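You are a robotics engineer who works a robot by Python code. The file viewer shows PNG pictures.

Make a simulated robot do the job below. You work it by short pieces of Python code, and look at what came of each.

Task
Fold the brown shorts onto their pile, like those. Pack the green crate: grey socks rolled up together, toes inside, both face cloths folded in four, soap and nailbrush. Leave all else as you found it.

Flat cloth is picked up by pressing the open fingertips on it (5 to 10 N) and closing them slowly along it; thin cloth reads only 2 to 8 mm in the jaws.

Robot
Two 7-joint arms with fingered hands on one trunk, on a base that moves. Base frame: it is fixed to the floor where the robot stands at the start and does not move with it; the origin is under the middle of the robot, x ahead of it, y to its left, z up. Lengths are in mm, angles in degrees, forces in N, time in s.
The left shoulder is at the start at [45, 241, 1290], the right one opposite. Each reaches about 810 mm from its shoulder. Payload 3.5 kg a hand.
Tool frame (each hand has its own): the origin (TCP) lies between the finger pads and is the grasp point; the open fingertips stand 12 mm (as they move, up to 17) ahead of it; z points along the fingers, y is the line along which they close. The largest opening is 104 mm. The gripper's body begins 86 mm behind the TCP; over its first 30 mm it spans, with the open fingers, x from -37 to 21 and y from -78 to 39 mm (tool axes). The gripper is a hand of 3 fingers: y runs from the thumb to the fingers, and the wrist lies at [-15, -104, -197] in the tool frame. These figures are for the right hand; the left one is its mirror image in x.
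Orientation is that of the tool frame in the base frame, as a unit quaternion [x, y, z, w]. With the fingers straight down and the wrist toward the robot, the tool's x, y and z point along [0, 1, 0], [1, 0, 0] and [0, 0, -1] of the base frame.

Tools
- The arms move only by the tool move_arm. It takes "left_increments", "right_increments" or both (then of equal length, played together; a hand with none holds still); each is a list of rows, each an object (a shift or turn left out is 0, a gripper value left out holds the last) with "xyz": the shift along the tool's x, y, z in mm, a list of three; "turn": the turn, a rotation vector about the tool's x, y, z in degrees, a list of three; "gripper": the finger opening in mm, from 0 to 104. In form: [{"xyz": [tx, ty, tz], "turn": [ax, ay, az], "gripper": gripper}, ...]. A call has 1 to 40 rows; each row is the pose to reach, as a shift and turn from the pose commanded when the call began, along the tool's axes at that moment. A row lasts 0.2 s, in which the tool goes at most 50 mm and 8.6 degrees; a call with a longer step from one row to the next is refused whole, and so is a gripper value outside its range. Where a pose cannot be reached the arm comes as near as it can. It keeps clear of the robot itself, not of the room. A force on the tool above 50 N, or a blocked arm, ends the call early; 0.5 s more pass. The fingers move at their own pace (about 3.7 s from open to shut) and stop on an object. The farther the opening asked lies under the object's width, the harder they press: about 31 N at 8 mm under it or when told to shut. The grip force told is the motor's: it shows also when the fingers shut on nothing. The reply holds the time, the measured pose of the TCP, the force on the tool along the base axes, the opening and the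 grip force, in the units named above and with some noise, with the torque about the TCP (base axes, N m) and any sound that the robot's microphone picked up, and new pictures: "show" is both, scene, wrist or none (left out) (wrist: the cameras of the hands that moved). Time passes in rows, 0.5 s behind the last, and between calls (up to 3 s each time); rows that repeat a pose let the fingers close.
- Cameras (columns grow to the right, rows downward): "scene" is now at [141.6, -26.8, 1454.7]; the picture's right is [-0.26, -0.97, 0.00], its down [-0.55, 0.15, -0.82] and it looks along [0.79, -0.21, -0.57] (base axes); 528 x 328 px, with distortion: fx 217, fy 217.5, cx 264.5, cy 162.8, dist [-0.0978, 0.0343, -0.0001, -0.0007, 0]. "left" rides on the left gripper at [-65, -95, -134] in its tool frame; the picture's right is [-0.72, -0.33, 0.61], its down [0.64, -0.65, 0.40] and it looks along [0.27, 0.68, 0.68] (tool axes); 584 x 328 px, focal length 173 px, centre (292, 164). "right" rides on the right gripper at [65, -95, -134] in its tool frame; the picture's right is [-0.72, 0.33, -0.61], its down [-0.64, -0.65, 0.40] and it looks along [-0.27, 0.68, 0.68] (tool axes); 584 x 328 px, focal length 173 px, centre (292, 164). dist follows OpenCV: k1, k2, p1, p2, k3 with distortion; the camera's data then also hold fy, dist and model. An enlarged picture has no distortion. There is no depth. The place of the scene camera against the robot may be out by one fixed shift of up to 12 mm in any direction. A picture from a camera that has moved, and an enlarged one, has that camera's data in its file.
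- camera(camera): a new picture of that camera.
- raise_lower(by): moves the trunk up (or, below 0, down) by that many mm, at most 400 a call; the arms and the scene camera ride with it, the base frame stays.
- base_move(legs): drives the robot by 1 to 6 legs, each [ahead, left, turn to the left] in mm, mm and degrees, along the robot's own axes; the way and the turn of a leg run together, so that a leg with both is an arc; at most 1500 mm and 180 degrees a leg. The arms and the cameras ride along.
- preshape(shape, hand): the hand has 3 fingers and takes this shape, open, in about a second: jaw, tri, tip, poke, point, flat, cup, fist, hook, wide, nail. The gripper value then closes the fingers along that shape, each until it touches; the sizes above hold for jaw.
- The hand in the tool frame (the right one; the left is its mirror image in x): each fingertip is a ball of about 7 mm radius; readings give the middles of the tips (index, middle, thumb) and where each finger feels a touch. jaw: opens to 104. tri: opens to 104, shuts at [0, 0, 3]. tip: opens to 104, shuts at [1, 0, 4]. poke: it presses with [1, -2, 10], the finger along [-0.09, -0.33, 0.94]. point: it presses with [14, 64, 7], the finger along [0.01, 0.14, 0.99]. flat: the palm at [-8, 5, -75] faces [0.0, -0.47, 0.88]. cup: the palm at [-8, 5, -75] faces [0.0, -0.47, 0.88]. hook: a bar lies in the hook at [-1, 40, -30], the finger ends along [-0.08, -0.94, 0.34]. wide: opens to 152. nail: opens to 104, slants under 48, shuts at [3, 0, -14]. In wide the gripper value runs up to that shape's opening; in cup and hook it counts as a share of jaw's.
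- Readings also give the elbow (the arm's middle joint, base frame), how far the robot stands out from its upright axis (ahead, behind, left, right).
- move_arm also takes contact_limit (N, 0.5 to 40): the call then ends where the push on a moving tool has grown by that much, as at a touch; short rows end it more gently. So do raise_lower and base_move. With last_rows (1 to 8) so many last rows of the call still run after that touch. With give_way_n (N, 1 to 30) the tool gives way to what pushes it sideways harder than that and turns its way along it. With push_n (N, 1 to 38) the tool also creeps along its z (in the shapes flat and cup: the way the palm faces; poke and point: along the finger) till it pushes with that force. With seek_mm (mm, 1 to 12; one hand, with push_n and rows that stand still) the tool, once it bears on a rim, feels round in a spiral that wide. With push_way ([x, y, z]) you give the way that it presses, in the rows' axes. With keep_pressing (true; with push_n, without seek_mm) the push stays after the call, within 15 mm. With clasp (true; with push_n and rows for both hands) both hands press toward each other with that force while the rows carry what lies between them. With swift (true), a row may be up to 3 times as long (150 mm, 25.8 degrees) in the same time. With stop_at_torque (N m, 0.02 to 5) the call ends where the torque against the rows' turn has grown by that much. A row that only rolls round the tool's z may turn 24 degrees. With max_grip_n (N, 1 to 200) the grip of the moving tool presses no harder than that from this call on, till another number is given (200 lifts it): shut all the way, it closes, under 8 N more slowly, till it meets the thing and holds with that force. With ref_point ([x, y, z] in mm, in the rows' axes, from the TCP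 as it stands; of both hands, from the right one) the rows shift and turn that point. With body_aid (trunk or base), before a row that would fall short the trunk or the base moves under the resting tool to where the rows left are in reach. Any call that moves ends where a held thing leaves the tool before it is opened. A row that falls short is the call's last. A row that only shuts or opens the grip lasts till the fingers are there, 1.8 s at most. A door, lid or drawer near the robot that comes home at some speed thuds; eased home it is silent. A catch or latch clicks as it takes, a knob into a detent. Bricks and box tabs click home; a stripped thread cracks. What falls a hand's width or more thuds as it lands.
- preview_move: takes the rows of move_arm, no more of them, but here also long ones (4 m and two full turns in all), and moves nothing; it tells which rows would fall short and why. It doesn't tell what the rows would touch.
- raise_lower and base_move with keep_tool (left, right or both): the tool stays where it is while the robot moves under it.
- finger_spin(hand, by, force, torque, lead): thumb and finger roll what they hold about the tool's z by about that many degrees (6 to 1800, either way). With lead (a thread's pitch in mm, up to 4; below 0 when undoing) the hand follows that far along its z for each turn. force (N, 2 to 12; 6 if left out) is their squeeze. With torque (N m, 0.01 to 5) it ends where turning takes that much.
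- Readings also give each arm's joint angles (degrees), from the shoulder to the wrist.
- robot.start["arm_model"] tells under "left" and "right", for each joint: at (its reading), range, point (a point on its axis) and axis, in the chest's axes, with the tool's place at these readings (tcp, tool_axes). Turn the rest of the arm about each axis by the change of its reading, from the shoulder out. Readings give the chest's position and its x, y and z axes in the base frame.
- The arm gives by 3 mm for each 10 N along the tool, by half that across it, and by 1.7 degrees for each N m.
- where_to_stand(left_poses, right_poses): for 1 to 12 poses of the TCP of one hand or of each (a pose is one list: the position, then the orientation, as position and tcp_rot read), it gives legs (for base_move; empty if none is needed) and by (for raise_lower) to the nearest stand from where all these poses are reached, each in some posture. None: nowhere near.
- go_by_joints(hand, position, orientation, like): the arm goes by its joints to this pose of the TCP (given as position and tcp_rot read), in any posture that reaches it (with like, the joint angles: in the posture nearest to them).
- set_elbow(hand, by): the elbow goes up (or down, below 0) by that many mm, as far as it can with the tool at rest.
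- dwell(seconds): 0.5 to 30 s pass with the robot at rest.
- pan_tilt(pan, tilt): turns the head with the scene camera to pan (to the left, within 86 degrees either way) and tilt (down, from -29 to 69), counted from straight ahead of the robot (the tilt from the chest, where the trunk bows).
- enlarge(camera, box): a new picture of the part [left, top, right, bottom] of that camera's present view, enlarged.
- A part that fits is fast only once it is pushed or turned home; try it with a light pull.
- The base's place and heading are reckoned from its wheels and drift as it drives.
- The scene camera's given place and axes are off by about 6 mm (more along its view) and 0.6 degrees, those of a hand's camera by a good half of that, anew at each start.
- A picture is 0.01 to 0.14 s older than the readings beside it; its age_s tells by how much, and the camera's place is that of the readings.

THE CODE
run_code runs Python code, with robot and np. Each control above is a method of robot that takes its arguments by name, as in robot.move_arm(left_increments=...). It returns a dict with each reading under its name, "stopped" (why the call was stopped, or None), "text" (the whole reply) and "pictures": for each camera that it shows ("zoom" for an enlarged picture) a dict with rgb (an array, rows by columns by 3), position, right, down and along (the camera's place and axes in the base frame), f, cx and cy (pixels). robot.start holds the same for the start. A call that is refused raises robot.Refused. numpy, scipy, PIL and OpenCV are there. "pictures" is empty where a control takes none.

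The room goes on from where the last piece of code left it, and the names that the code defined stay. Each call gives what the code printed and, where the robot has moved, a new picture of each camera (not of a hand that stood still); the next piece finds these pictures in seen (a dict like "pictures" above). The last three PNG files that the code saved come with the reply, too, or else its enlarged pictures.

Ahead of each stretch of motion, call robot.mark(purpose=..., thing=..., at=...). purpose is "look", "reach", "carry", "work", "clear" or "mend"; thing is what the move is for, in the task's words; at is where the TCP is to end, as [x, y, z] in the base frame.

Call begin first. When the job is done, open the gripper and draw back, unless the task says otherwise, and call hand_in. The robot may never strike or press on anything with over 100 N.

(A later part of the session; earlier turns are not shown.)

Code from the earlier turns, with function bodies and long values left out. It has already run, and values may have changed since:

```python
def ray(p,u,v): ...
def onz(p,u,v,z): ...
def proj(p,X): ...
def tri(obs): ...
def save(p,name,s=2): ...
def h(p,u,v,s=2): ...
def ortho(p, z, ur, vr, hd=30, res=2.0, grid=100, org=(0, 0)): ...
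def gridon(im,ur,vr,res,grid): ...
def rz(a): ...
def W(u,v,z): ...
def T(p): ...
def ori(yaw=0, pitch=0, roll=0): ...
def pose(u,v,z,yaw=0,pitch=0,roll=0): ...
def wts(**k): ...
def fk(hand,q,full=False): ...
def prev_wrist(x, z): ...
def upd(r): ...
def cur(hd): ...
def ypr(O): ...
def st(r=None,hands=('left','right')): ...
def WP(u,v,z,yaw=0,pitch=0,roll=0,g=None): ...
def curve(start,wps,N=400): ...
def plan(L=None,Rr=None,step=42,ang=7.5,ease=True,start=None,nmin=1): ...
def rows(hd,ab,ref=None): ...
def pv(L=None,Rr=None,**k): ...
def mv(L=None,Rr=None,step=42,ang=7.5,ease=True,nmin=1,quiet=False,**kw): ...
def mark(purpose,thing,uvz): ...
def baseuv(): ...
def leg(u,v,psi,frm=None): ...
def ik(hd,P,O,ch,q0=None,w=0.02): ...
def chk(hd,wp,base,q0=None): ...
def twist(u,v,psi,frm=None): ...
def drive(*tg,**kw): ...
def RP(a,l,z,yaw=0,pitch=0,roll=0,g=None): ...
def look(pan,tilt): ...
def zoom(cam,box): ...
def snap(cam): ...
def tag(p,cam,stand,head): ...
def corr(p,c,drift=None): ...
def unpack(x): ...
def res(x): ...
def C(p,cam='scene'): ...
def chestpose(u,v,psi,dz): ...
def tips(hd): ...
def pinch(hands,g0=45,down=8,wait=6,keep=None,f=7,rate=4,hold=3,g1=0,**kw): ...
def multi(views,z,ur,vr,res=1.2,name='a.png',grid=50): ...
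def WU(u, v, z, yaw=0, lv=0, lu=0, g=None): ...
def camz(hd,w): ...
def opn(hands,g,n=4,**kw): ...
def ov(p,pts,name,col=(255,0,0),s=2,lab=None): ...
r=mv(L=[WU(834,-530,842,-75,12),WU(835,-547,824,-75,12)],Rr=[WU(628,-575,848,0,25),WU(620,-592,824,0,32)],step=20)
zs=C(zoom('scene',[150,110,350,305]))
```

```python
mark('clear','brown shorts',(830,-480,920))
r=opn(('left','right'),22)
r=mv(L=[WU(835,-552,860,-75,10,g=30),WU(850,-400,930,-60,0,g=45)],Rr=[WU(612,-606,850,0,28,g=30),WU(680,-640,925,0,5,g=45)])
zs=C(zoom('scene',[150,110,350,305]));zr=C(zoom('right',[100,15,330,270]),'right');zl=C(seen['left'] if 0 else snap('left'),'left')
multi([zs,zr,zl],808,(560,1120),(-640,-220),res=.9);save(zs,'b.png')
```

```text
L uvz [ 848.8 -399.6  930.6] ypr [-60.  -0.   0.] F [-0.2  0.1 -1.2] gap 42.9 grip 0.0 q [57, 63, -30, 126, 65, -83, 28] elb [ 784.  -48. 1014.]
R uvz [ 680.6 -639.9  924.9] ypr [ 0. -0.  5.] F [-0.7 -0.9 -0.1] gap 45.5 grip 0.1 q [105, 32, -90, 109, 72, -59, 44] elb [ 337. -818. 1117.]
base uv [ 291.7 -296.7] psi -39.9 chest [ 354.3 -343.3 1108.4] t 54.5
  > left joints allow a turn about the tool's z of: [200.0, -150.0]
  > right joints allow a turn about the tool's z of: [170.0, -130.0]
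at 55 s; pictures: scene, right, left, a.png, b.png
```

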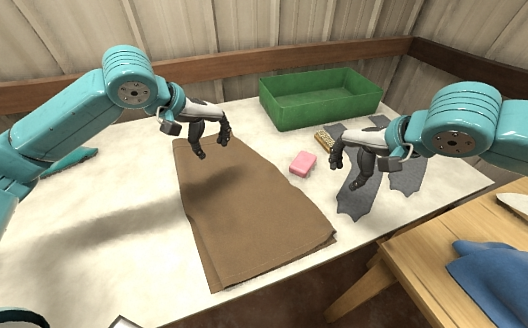

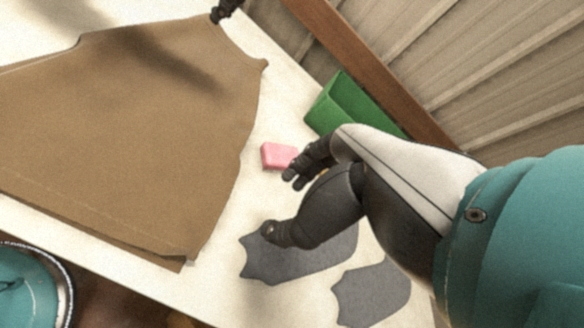

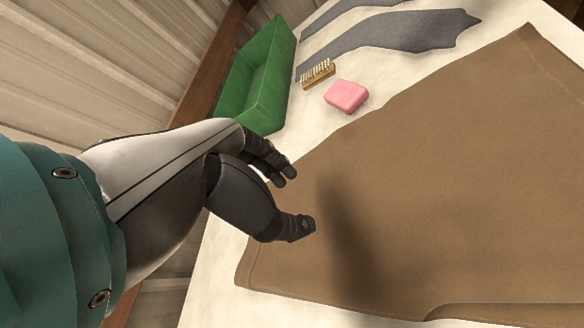

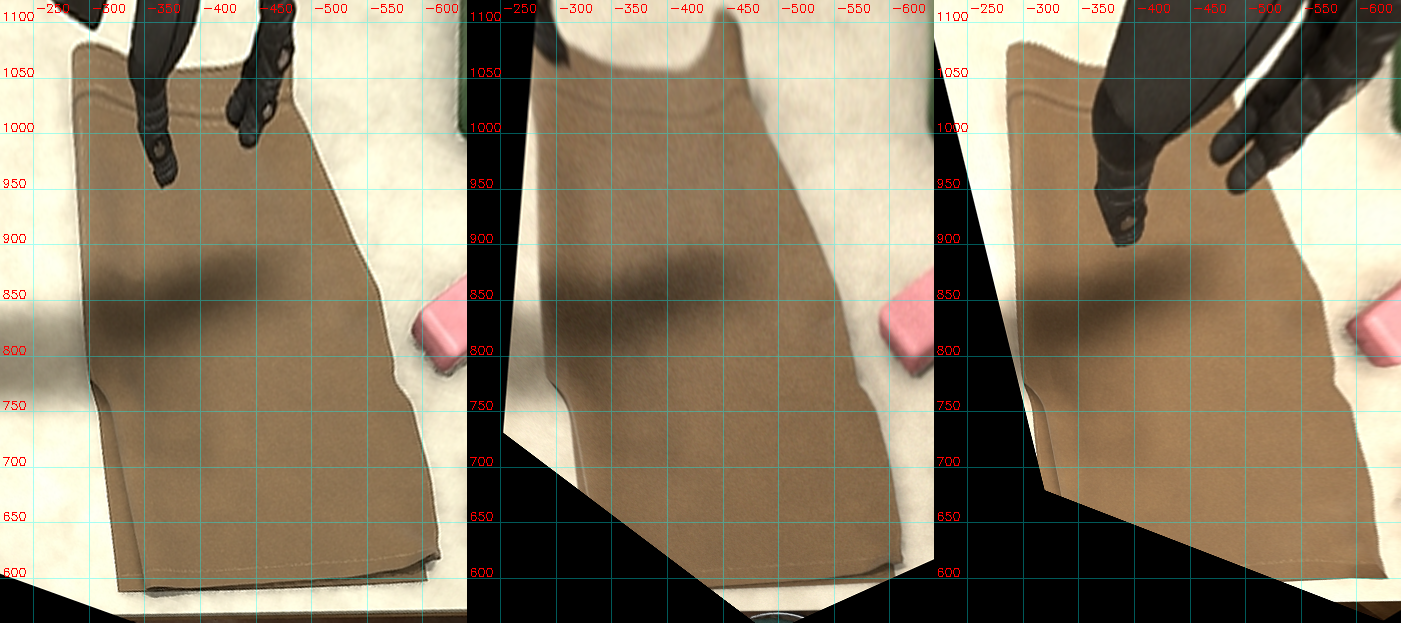

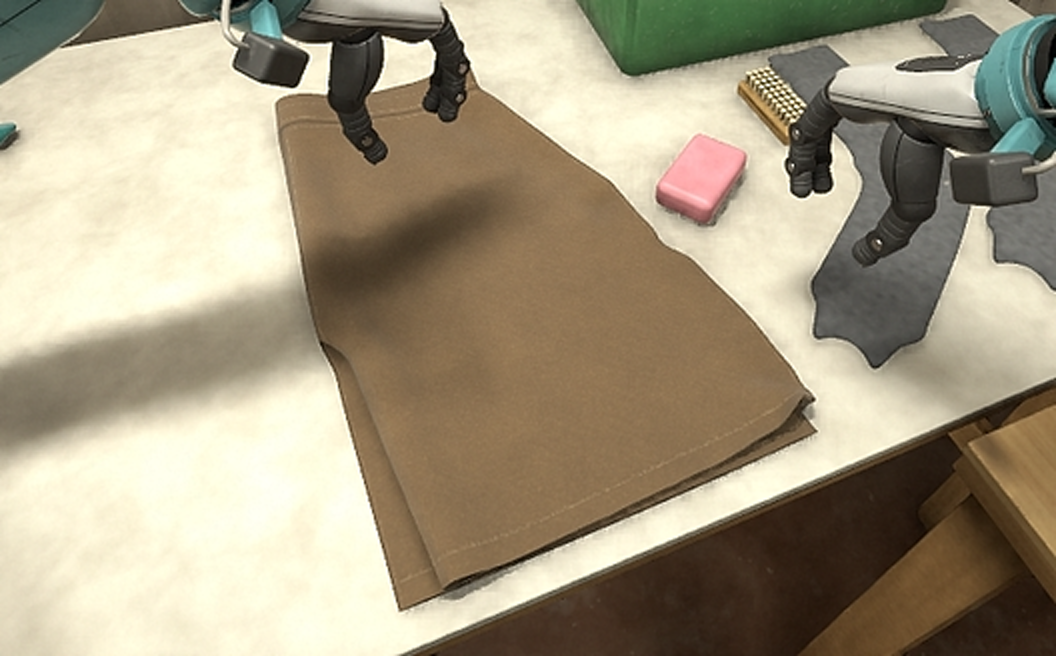

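```python
upd(robot.pan_tilt(pan=-5,tilt=45))
mark('reach','brown shorts',(798,-325,830))
r=drive((280,-345,0))
zs=C(zoom('scene',[150,70,420,300]));save(zs,'b.png')
multi([zs,C(r['pictures']['scene'])],808,(540,1120),(-700,-220),res=.9)
```

```text
L uvz [779.2 -71.7 930.6] ypr [-20.  -0.   0.] F [-0.4 -0.2 -0.3] gap 42.9 grip 0.0 q [57, 63, -30, 126, 65, -83, 28] elb [ 506.  159. 1013.]
R uvz [ 801.5 -364.1  925. ] ypr [40. -0.  5.] F [ 0.4 -0.9  0.1] gap 45.5 grip 0.0 q [106, 32, -90, 109, 72, -59, 44] elb [ 649. -719. 1117.]
base uv [ 284.2 -342.3] psi -0.3 chest [ 361.2 -342.2 1108.4] t 58.1
at 58 s; pictures: scene, right, left, b.png, a.png
```

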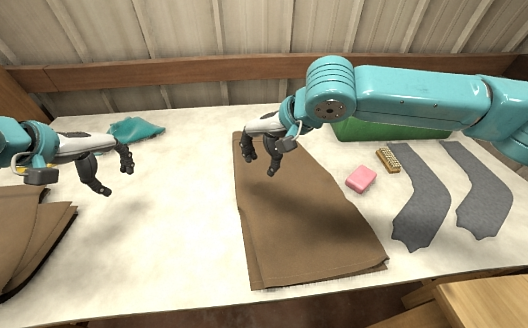

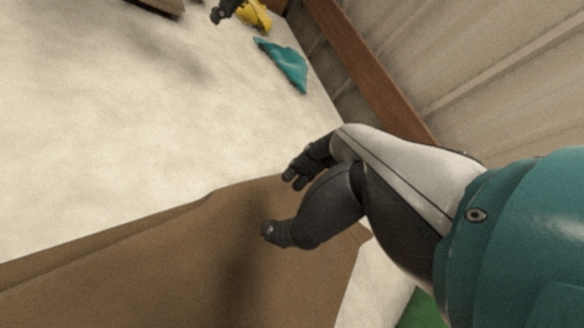

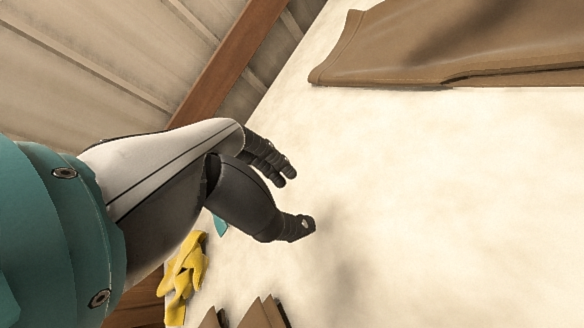

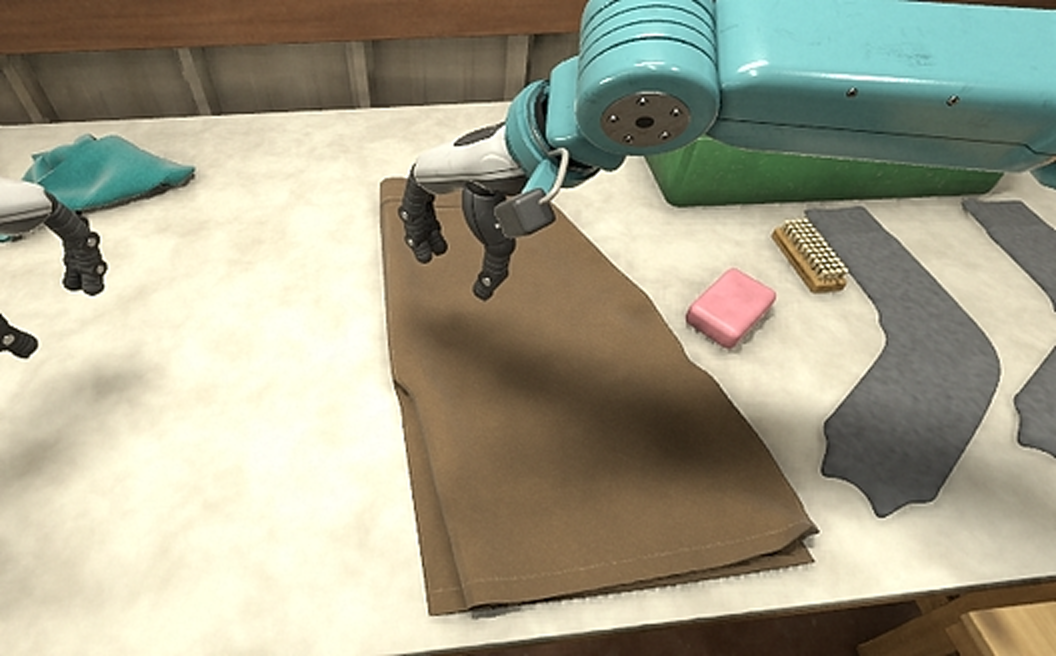

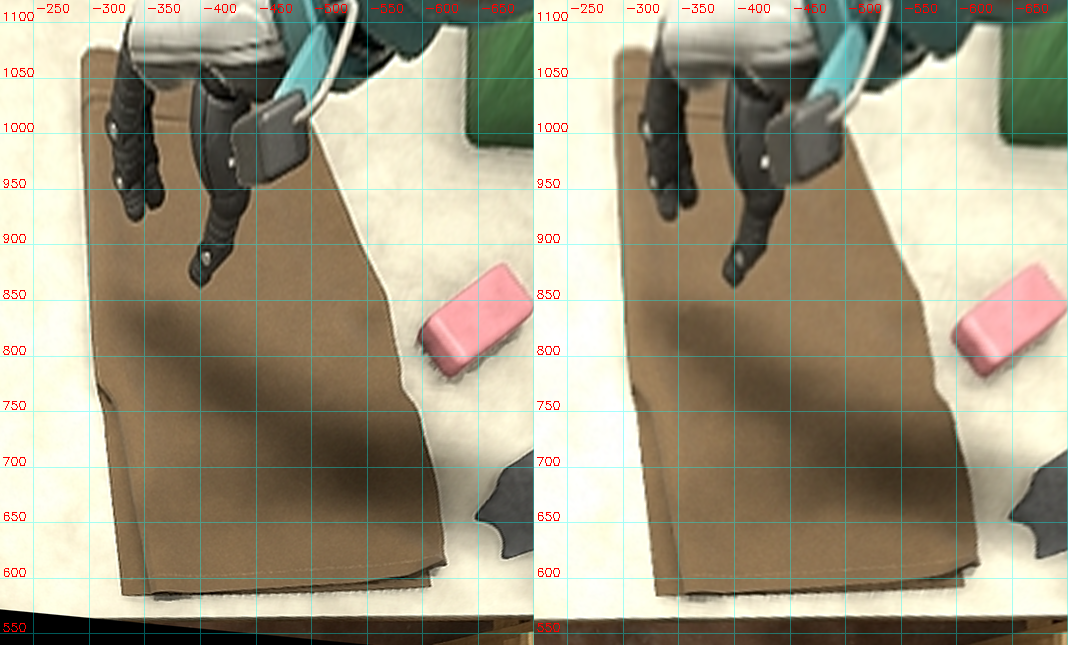

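```python
Lw=[WP(788,-280,880,-5,g=56),WP(790,-333,828,2,g=56)]
Rw=[WP(799,-515,885,10,g=56),WP(799,-538,828,2,g=56)]
r=mv(L=Lw,Rr=Rw,quiet=True)
r=pinch(('left','right'),56,down=8,wait=6,f=9)
print(tips('left'),tips('right'))
save(zoom('left',[230,100,500,300]),'a.png');save(zoom('right',[100,100,350,300]),'b.png')
```

```text
L uvz [ 790.2 -332.3  814.6] ypr [2. 0. 0.] F [-1.1  1.3  9.5] gap 9.1 grip 31.0 q [63, 12, -66, 108, 17, -103, 71] elb [622. -63. 923.]
R uvz [ 799.9 -536.9  814.4] ypr [2. 0. 0.] F [ 0.7 -0.5  9.8] gap 5.2 grip 31.4 q [94, 53, -99, 122, 39, -69, 80] elb [ 581. -805. 1067.]
base uv [ 284.2 -342.2] psi -0.2 chest [ 359.9 -341.8 1108.8] t 68.2
  > left joints allow a turn about the tool's z of: [220.0, -20.0]
  > right joints allow a turn about the tool's z of: [110.0, -220.0]
[[ 799.4 -339.2  813.5]
 [ 799.7 -322.2  812.1]
 [ 781.1 -336.   812.6]] [[ 808.9 -530.3  810.1]
 [ 809.3 -547.2  812.1]
 [ 791.8 -536.6  813.3]]
at 68 s; pictures: scene, right, left, a.png, b.png
```

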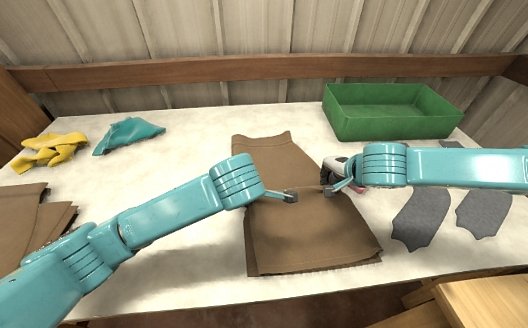

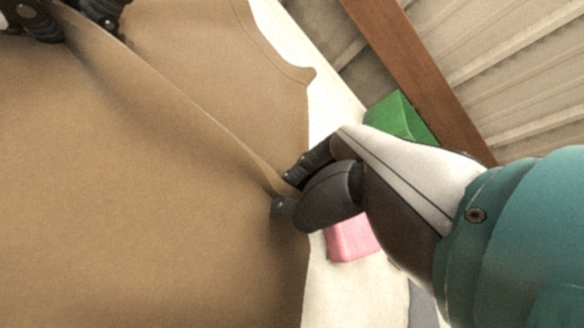

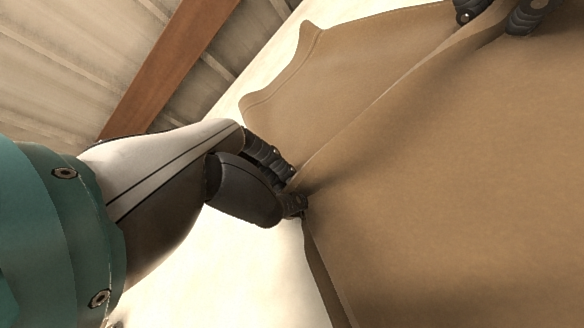

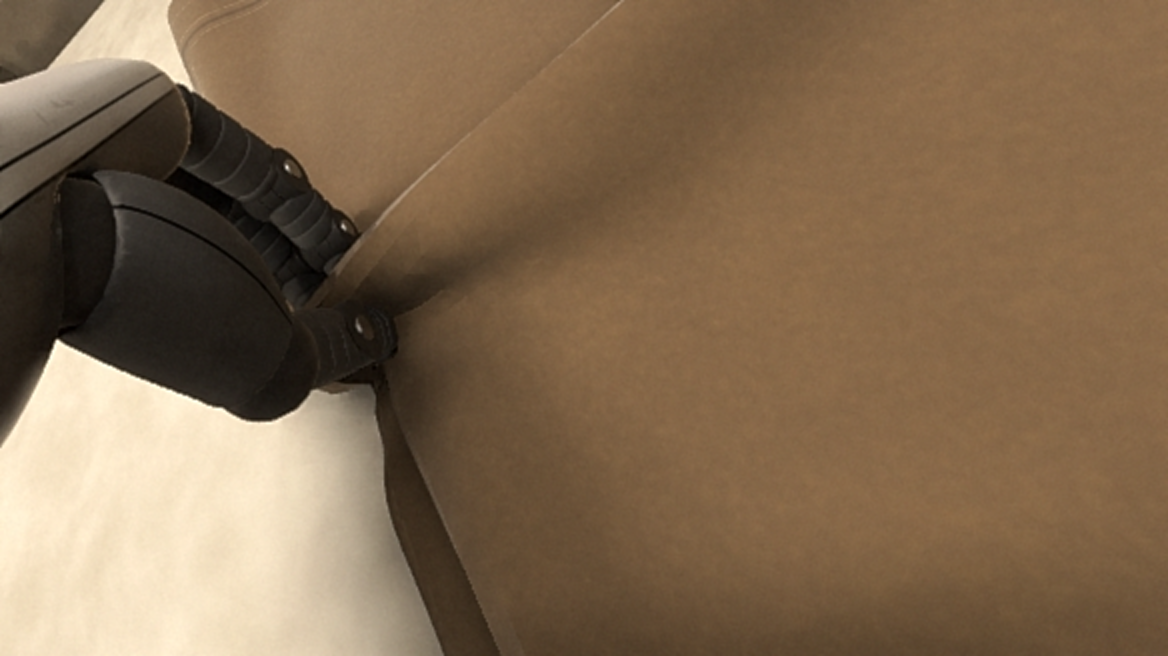

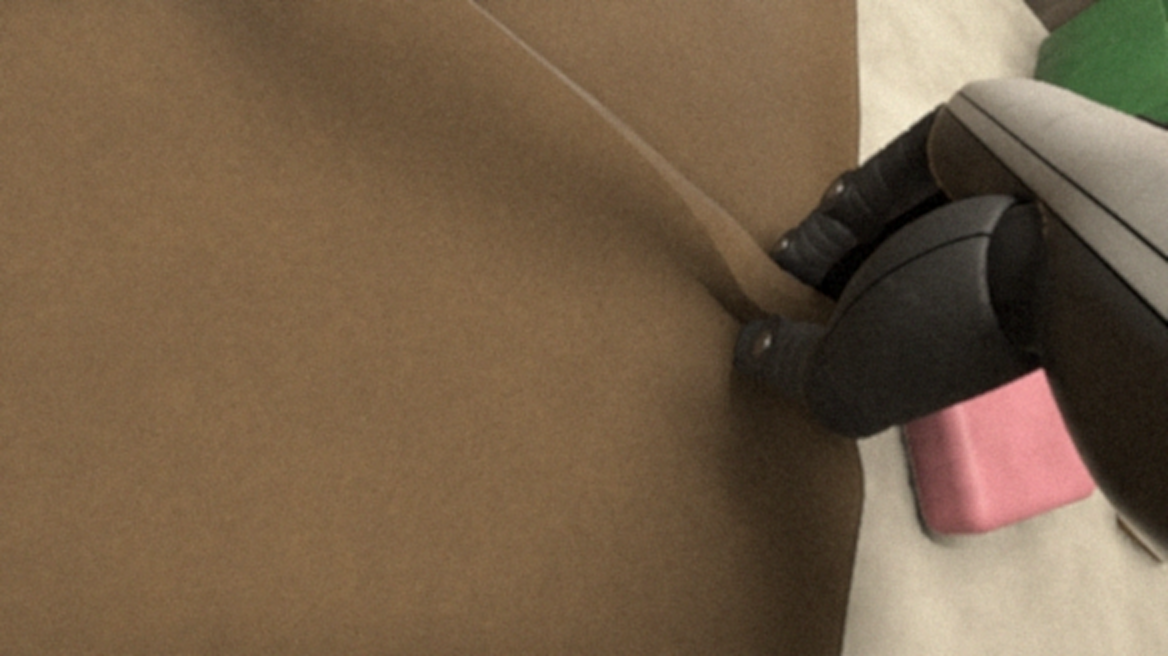

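```python
mark('carry','brown shorts',(790,-230,1130))
r=mv(L=[WP(790,-322,850,2),WP(790,-290,920,2)],Rr=[WP(799,-527,850,2),WP(799,-495,920,2)],step=25)
```

```text
L uvz [ 789.5 -290.1  914.1] ypr [ 2. -0.  0.] F [ 0.6 -1.2 -1.5] gap 5.7 grip 30.9 q [75, 18, -60, 117, 33, -114, 71] elb [650. -34. 982.]
R uvz [ 799.3 -495.4  914.5] ypr [ 2. -0. -0.] F [-0.2  0.  -0.7] gap 4.2 grip 30.8 q [106, 46, -92, 124, 56, -81, 79] elb [ 610. -779. 1115.]
base uv [ 284.2 -342.2] psi -0.2 chest [ 361.1 -342.4 1109. ] t 70.0
  > left joints allow a turn about the tool's z of: [230.0, -120.0]
  > right joints allow a turn about the tool's z of: [110.0, -220.0]
at 70 s; pictures: scene, right, left
```

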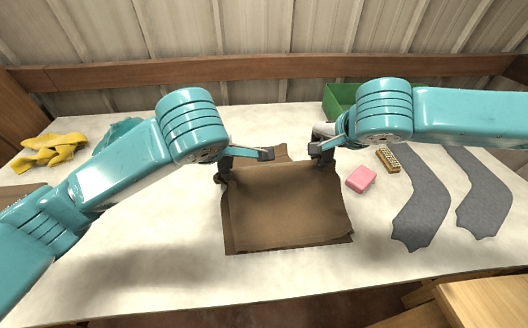

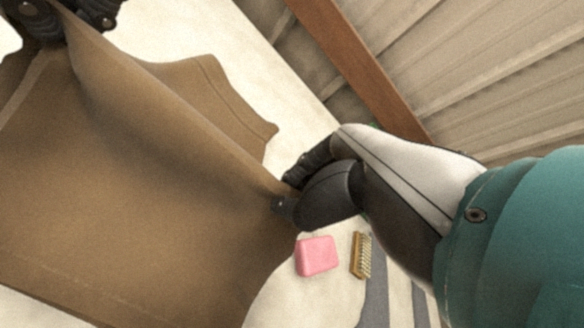

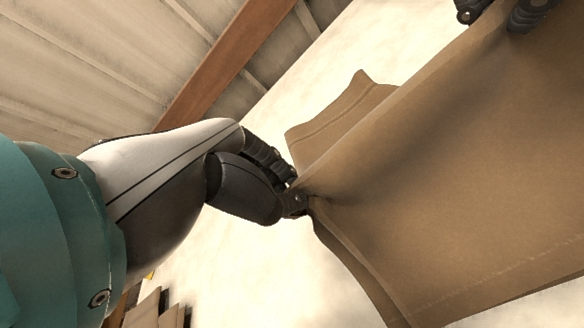

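```python
r=upd(robot.raise_lower(by=215));st(r)
pA=snap('scene');save(pA,'a.png')
```

```text
L uvz [ 790.  -290.9 1128.5] ypr [ 2. -0.  0.] F [-0.6 -0.2 -1.8] gap 5.5 grip 30.4 q [57, 8, -45, 104, 18, -110, 51] elb [ 579.  -79. 1163.]
R uvz [ 799.2 -495.4 1128.2] ypr [ 2. -0. -0.] F [-0.4 -0.3 -1.4] gap 4.2 grip 30.9 q [71, 37, -61, 110, 45, -92, 58] elb [ 563. -743. 1238.]
base uv [ 284.2 -342.3] psi -0.2 chest [ 301.7 -342.1 1323.3] t 73.4
at 74 s; pictures: scene, right, left, a.png
```

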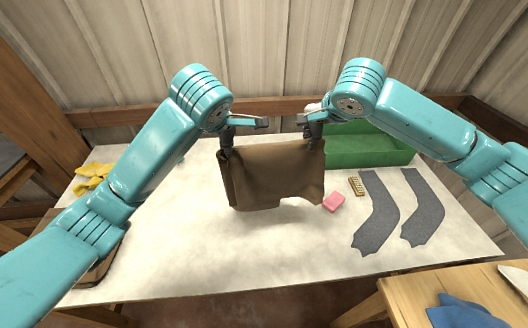

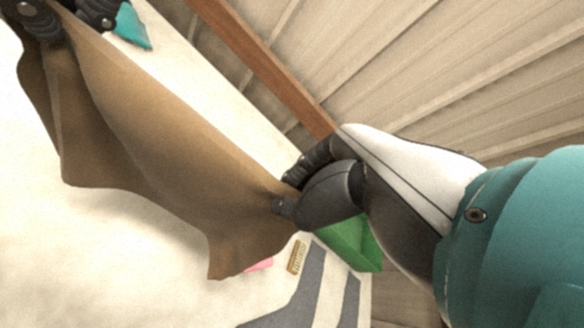

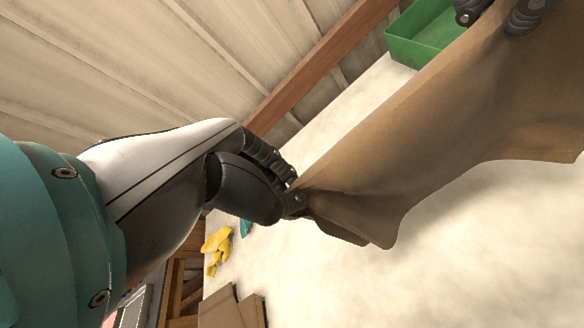

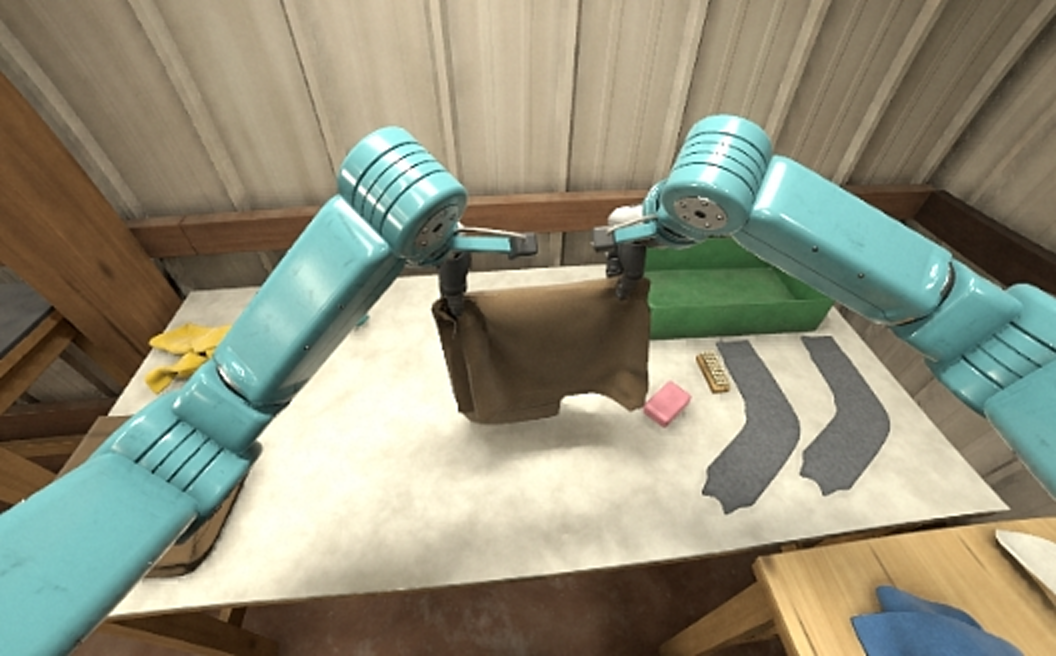

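```python
mark('carry','brown shorts',(760,375,1129))
r=drive((250,322,0))
pB=C(r['pictures']['scene']);zs=C(zoom('scene',[170,110,400,300]));save(zs,'b.png')
multi([zs,C(r['pictures']['left'],'left'),C(r['pictures']['right'],'right')],824,(540,1000),(40,480),res=1.0)
```

```text
L uvz [ 758.8  378.5 1129. ] ypr [ 2. -0.  0.] F [-0.1 -1.  -1.1] gap 5.5 grip 30.8 q [57, 8, -45, 103, 18, -110, 51] elb [ 549.  593. 1163.]
R uvz [ 767.1  173.8 1128.7] ypr [ 2. -0. -0.] F [-0.6 -0.4 -0.5] gap 4.2 grip 30.1 q [71, 37, -61, 110, 45, -92, 58] elb [ 530.  -72. 1239.]
base uv [250.5 329.1] psi -0.4 chest [ 270.1  329.6 1323.3] t 77.5
Traceback (most recent call last):
  File "code47", line 4, in <module>
    multi([zs,C(r['pictures']['left'],'left'),C(r['pictures']['right'],'right')],824,(540,1000),(40,480),res=1.0)
                ~~~~~~~~~~~~~^^^^^^^^
KeyError: 'left'
at 78 s; pictures: scene, right, left, b.png
```

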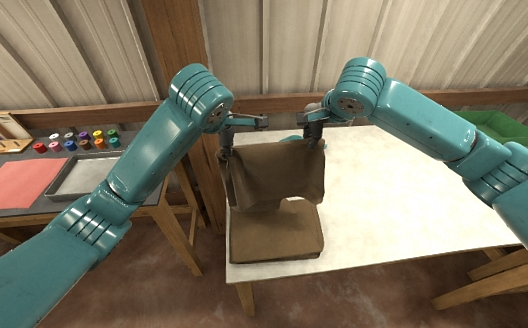

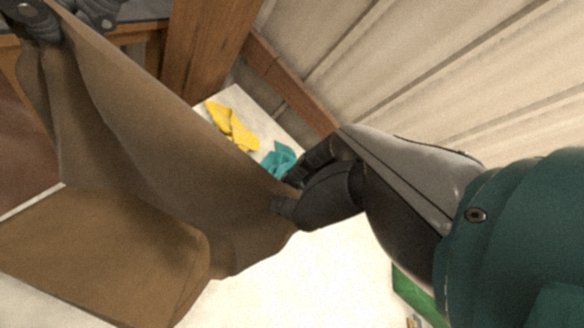

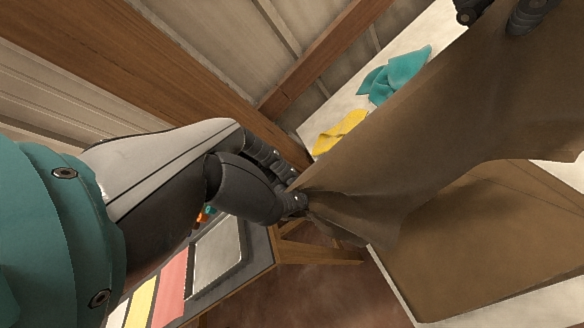

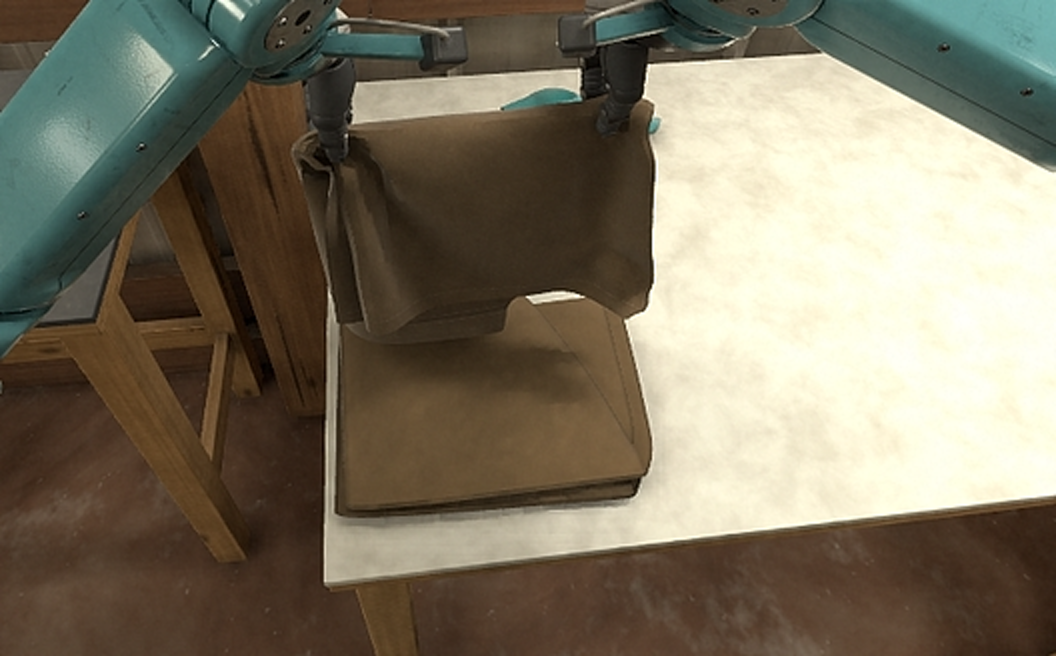

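```python
multi([zs,C(seen['left'],'left'),C(seen['right'],'right')],824,(540,1000),(40,480),res=1.0)
print(T(onz(*h(zs,346,510),826)),T(onz(*h(zs,645,474),826)),T(onz(*h(zs,324,582),800)),T(onz(*h(zs,1050,497),800)))
```

```text
[607.2 398.  826. ] [612.1 126.9 826. ] [559.1 419.1 800. ] [ 563.8 -250.6  800. ]
at 78 s; pictures: a.png
```

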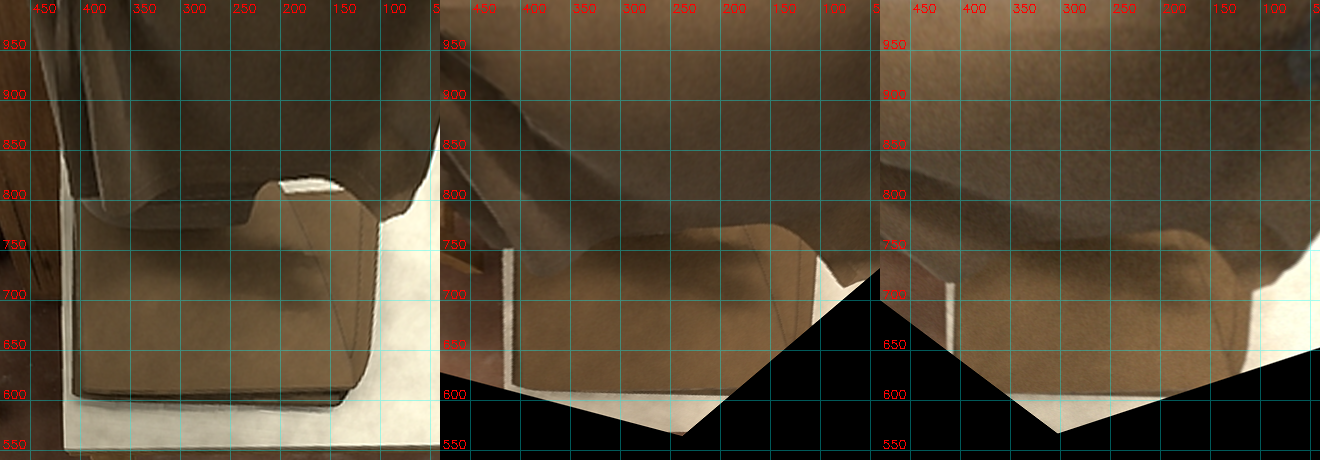

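```python
def layw(v,du,pf,ufar=885):
    return [WP(ufar-15+du,v,1120,1,8),WP(ufar+du,v,1092,1,10),WP(810+du,v,1018,1,15),WP(715+du,v,925,1,pf*.7),WP(626+du,v,846,1,pf)]
for pf in(25,35,45):
    pv(L=layw(374,0,pf),Rr=layw(169,3,pf),step=30)
```

```text
18 rows: every row is in reach
18 rows: every row is in reach
18 rows: every row is in reach
at 79 s; pictures: scene
```

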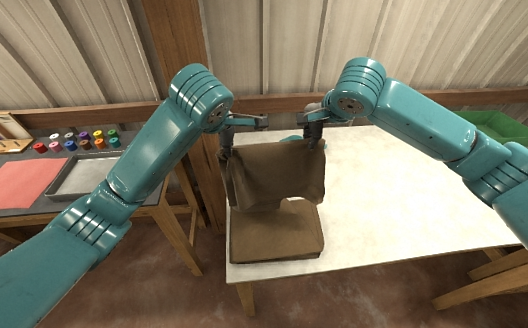

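```python
mark('carry','brown shorts',(626,374,846))
def l1(v,du): return [WP(868+du,v,1120,1,8),WP(888+du,v,1094,1,10),WP(812+du,v,1024,1,15),WP(750+du,v,968,1,25)]
r=mv(L=l1(374,0),Rr=l1(169,3),step=26)
save(zoom('scene',[170,110,400,300]),'b.png')
```

```text
L uvz [749.9 375.  968. ] ypr [ 1. 25. -0.] F [ 0.8 -0.  -1.4] gap 3.1 grip 31.6 q [38, 20, -71, 105, -19, -79, 76] elb [ 470.  648. 1090.]
R uvz [752.4 170.3 967.6] ypr [ 1. 25.  0.] F [-1.7  1.5 -0.9] gap 3.1 grip 30.5 q [40, 42, -71, 113, -12, -66, 80] elb [ 440.  -91. 1135.]
base uv [250.6 329.6] psi -0.4 chest [ 269.7  331.  1323.7] t 81.8
  > left joints allow a turn about the tool's z of: [90.0, -80.0]
  > right joints allow a turn about the tool's z of: [110.0, -80.0]
at 82 s; pictures: scene, right, left, b.png
```

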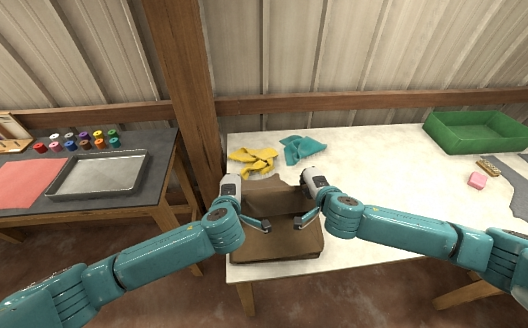

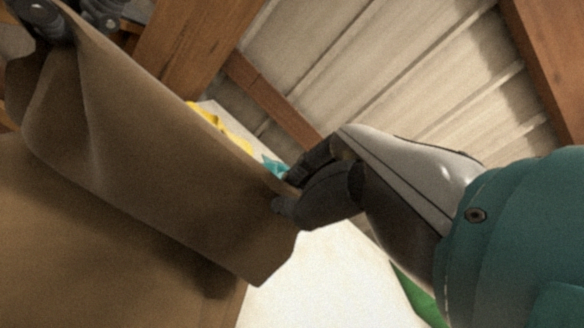

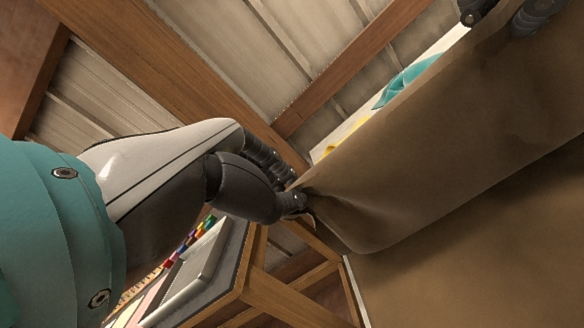

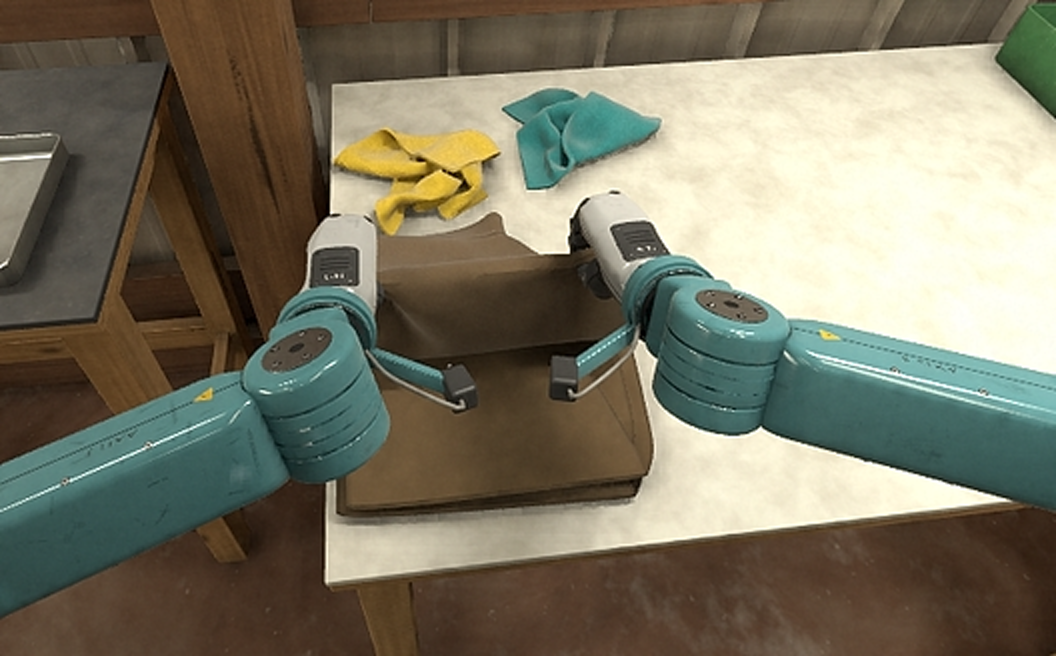

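```python
def l2(v,du): return [WP(690+du,v,908,1,34),WP(630+du,v,848,1,42)]
r=mv(L=l2(374,0),Rr=l2(169,3),step=22)
zs=C(zoom('scene',[200,140,360,290]));save(zs,'b.png')
multi([zs,C(snap('left'),'left'),C(snap('right'),'right')],835,(540,1000),(40,480),res=1.0)
```

```text
L uvz [630.5 374.6 850.7] ypr [ 1. 42. -0.] F [3.1 0.8 5.3] gap 2.9 grip 30.6 q [19, 18, -87, 88, -64, -80, 107] elb [ 375.  639. 1039.]
R uvz [633.5 169.5 848.9] ypr [ 1. 42. -0.] F [-1.7  1.4  0.1] gap 2.6 grip 31.4 q [15, 38, -81, 98, -68, -69, 114] elb [ 345.  -73. 1074.]
base uv [250.6 329.7] psi -0.4 chest [ 269.7  331.1 1323.4] t 84.3
  > left joints allow a turn about the tool's z of: [310.0, -60.0]
  > right joints allow a turn about the tool's z of: [140.0, -130.0]
at 85 s; pictures: scene, right, left, b.png, a.png
```

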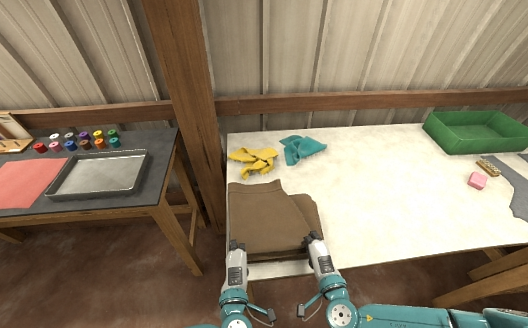

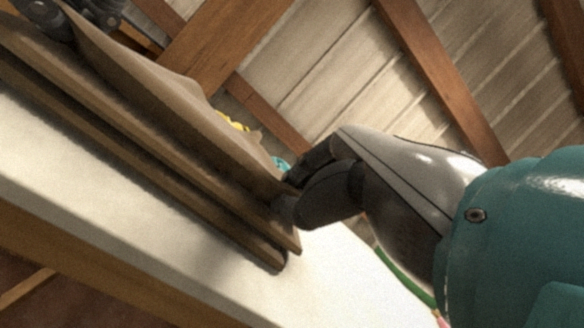

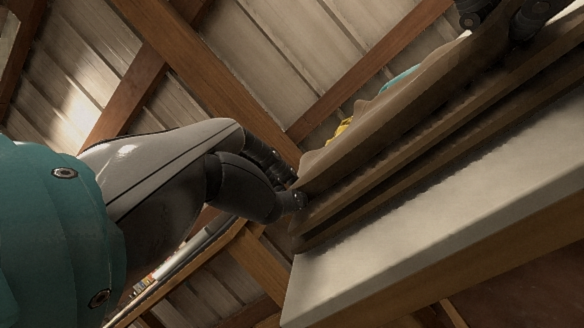

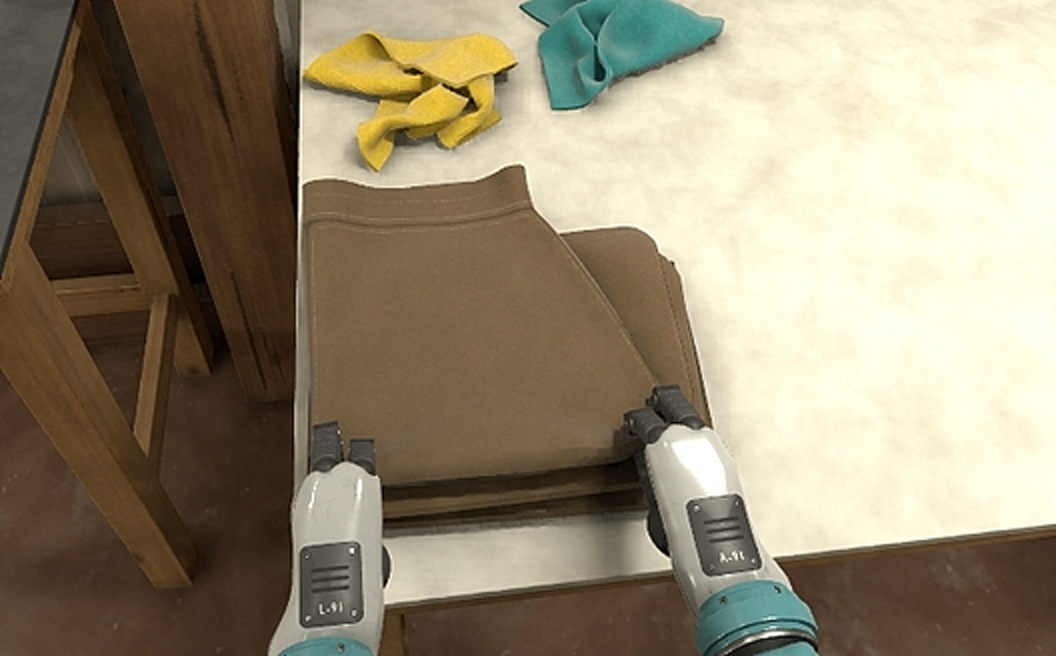

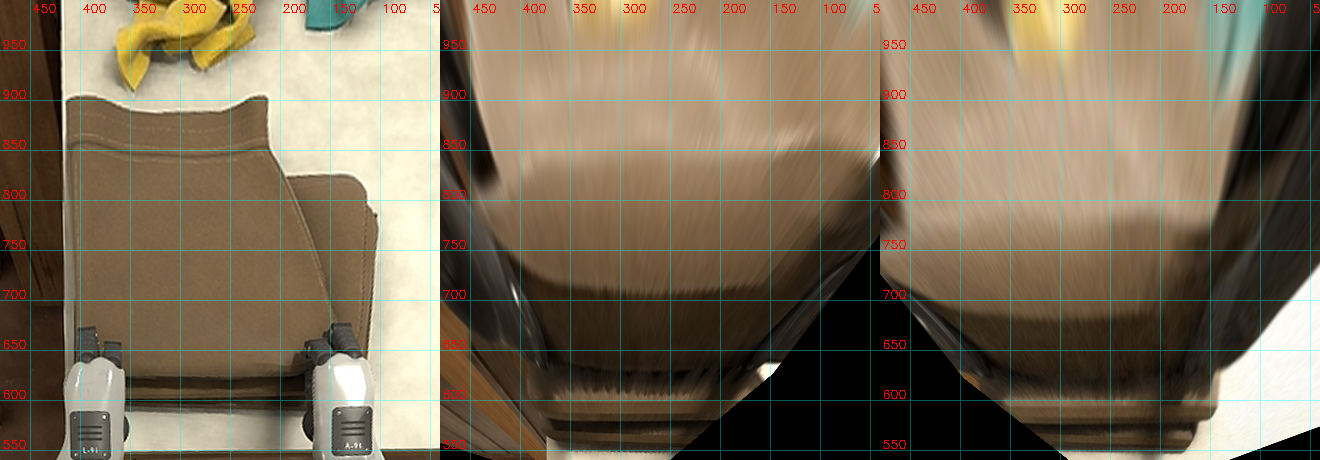

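```python
r=mv(L=[WP(618,373,851,1,42)],Rr=[WP(621,168,850,1,42)],step=8,quiet=True)
mark('clear','brown shorts',(560,330,900))
def release(hands,g=20,keep=1,n=3,g0=4):
    inc={hd+'_increments':[{'xyz':[0,keep*(g-g0)/2*(i+1)/n,0],'gripper':float(g0+(g-g0)*(i+1)/n+ (8 if i==0 and n>1 else 0))} for i in range(n)] for hd in hands}
    return upd(robot.move_arm(**inc))
inc=[{'xyz':[0,3,0],'gripper':14},{'xyz':[0,7,0],'gripper':20},{'xyz':[0,9,0],'gripper':22}]
r=upd(robot.move_arm(left_increments=inc,right_increments=inc))
r=mv(L=[WP(585,373,862,1,42,g=26),WP(600,440,960,0,25,g=45)],Rr=[WP(588,168,861,1,42,g=26),WP(620,60,960,0,25,g=45)],step=30)
zs=C(zoom('scene',[200,140,360,290]));save(zs,'b.png')
save(zoom('right',[0,0,300,200]),'c.png')
multi([zs],835,(540,1000),(40,480),res=.7)
```

```text
L uvz [599.6 439.  960.1] ypr [-0. 25.  0.] F [0.2 0.2 0.5] gap 43.4 grip 0.1 q [22, 37, -79, 132, -36, -89, 80] elb [ 382.  731. 1081.]
R uvz [620.4  59.5 958.9] ypr [ 0. 25.  0.] F [-1.7  1.1 -0.7] gap 43.4 grip 0.0 q [21, 71, -72, 134, -30, -62, 98] elb [ 331. -187. 1208.]
base uv [250.6 329.6] psi -0.4 chest [ 269.7  331.1 1323.1] t 90.2
  > left joints allow a turn about the tool's z of: [300.0, -10.0]
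  > right joints allow a turn about the tool's z of: [110.0, -50.0]
at 90 s; pictures: scene, right, left, b.png, c.png, a.png
```

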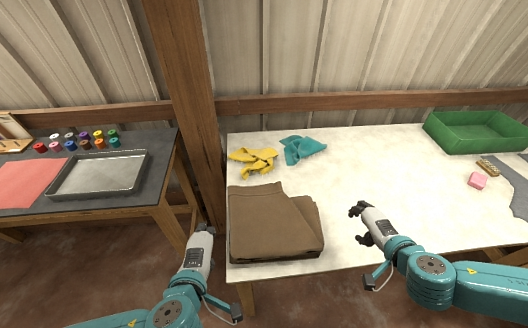

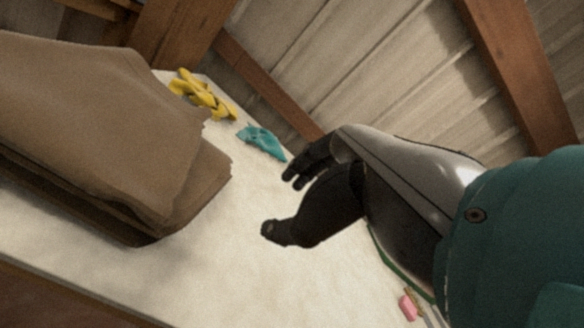

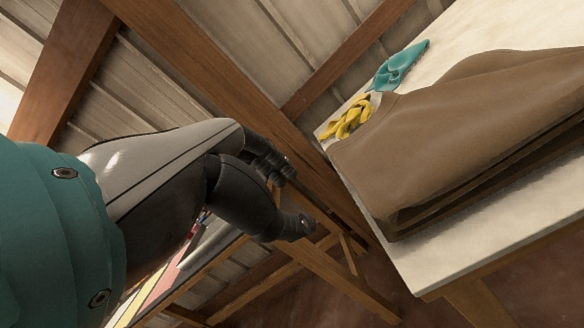

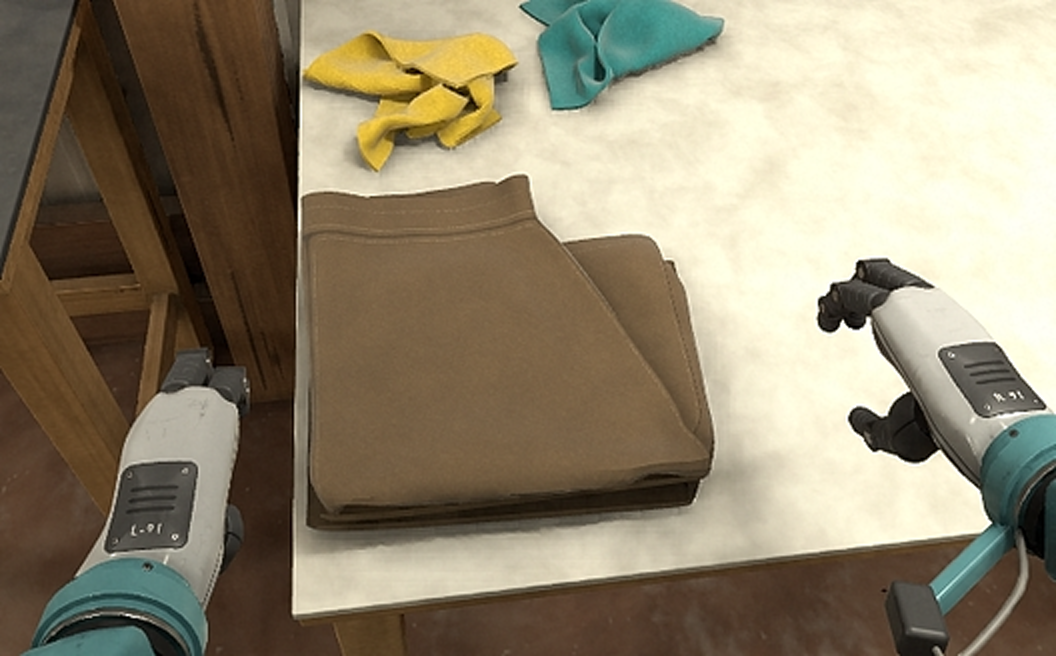

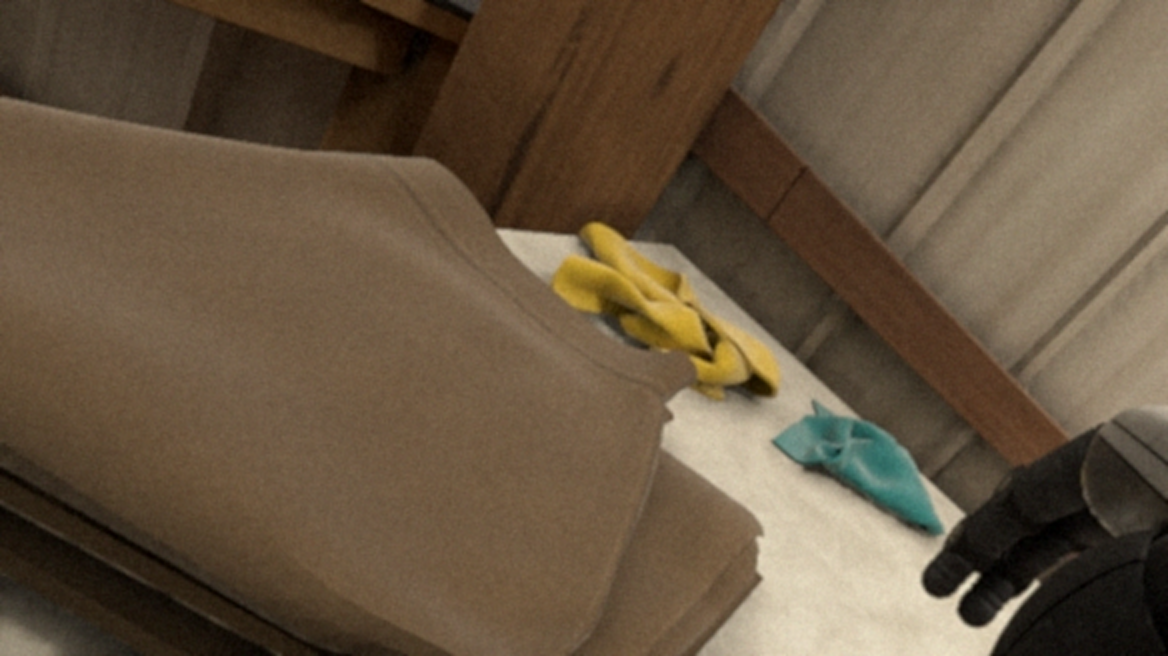

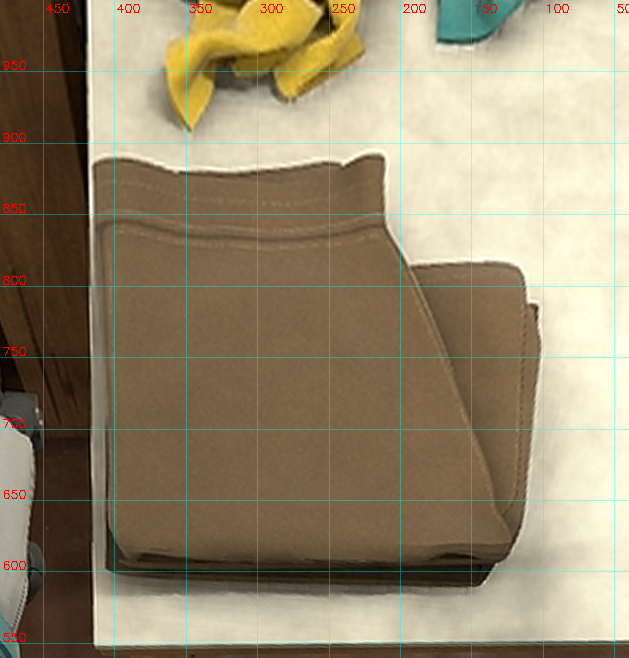

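```python
save(zoom('scene',[262,175,342,265]),'a.png')
ZC1=C(zoom('scene',[222,122,332,190]));save(ZC1,'b.png')
save(zoom('right',[150,100,260,250]),'c.png')
```

```text
at 90 s; pictures: a.png, b.png, c.png
```

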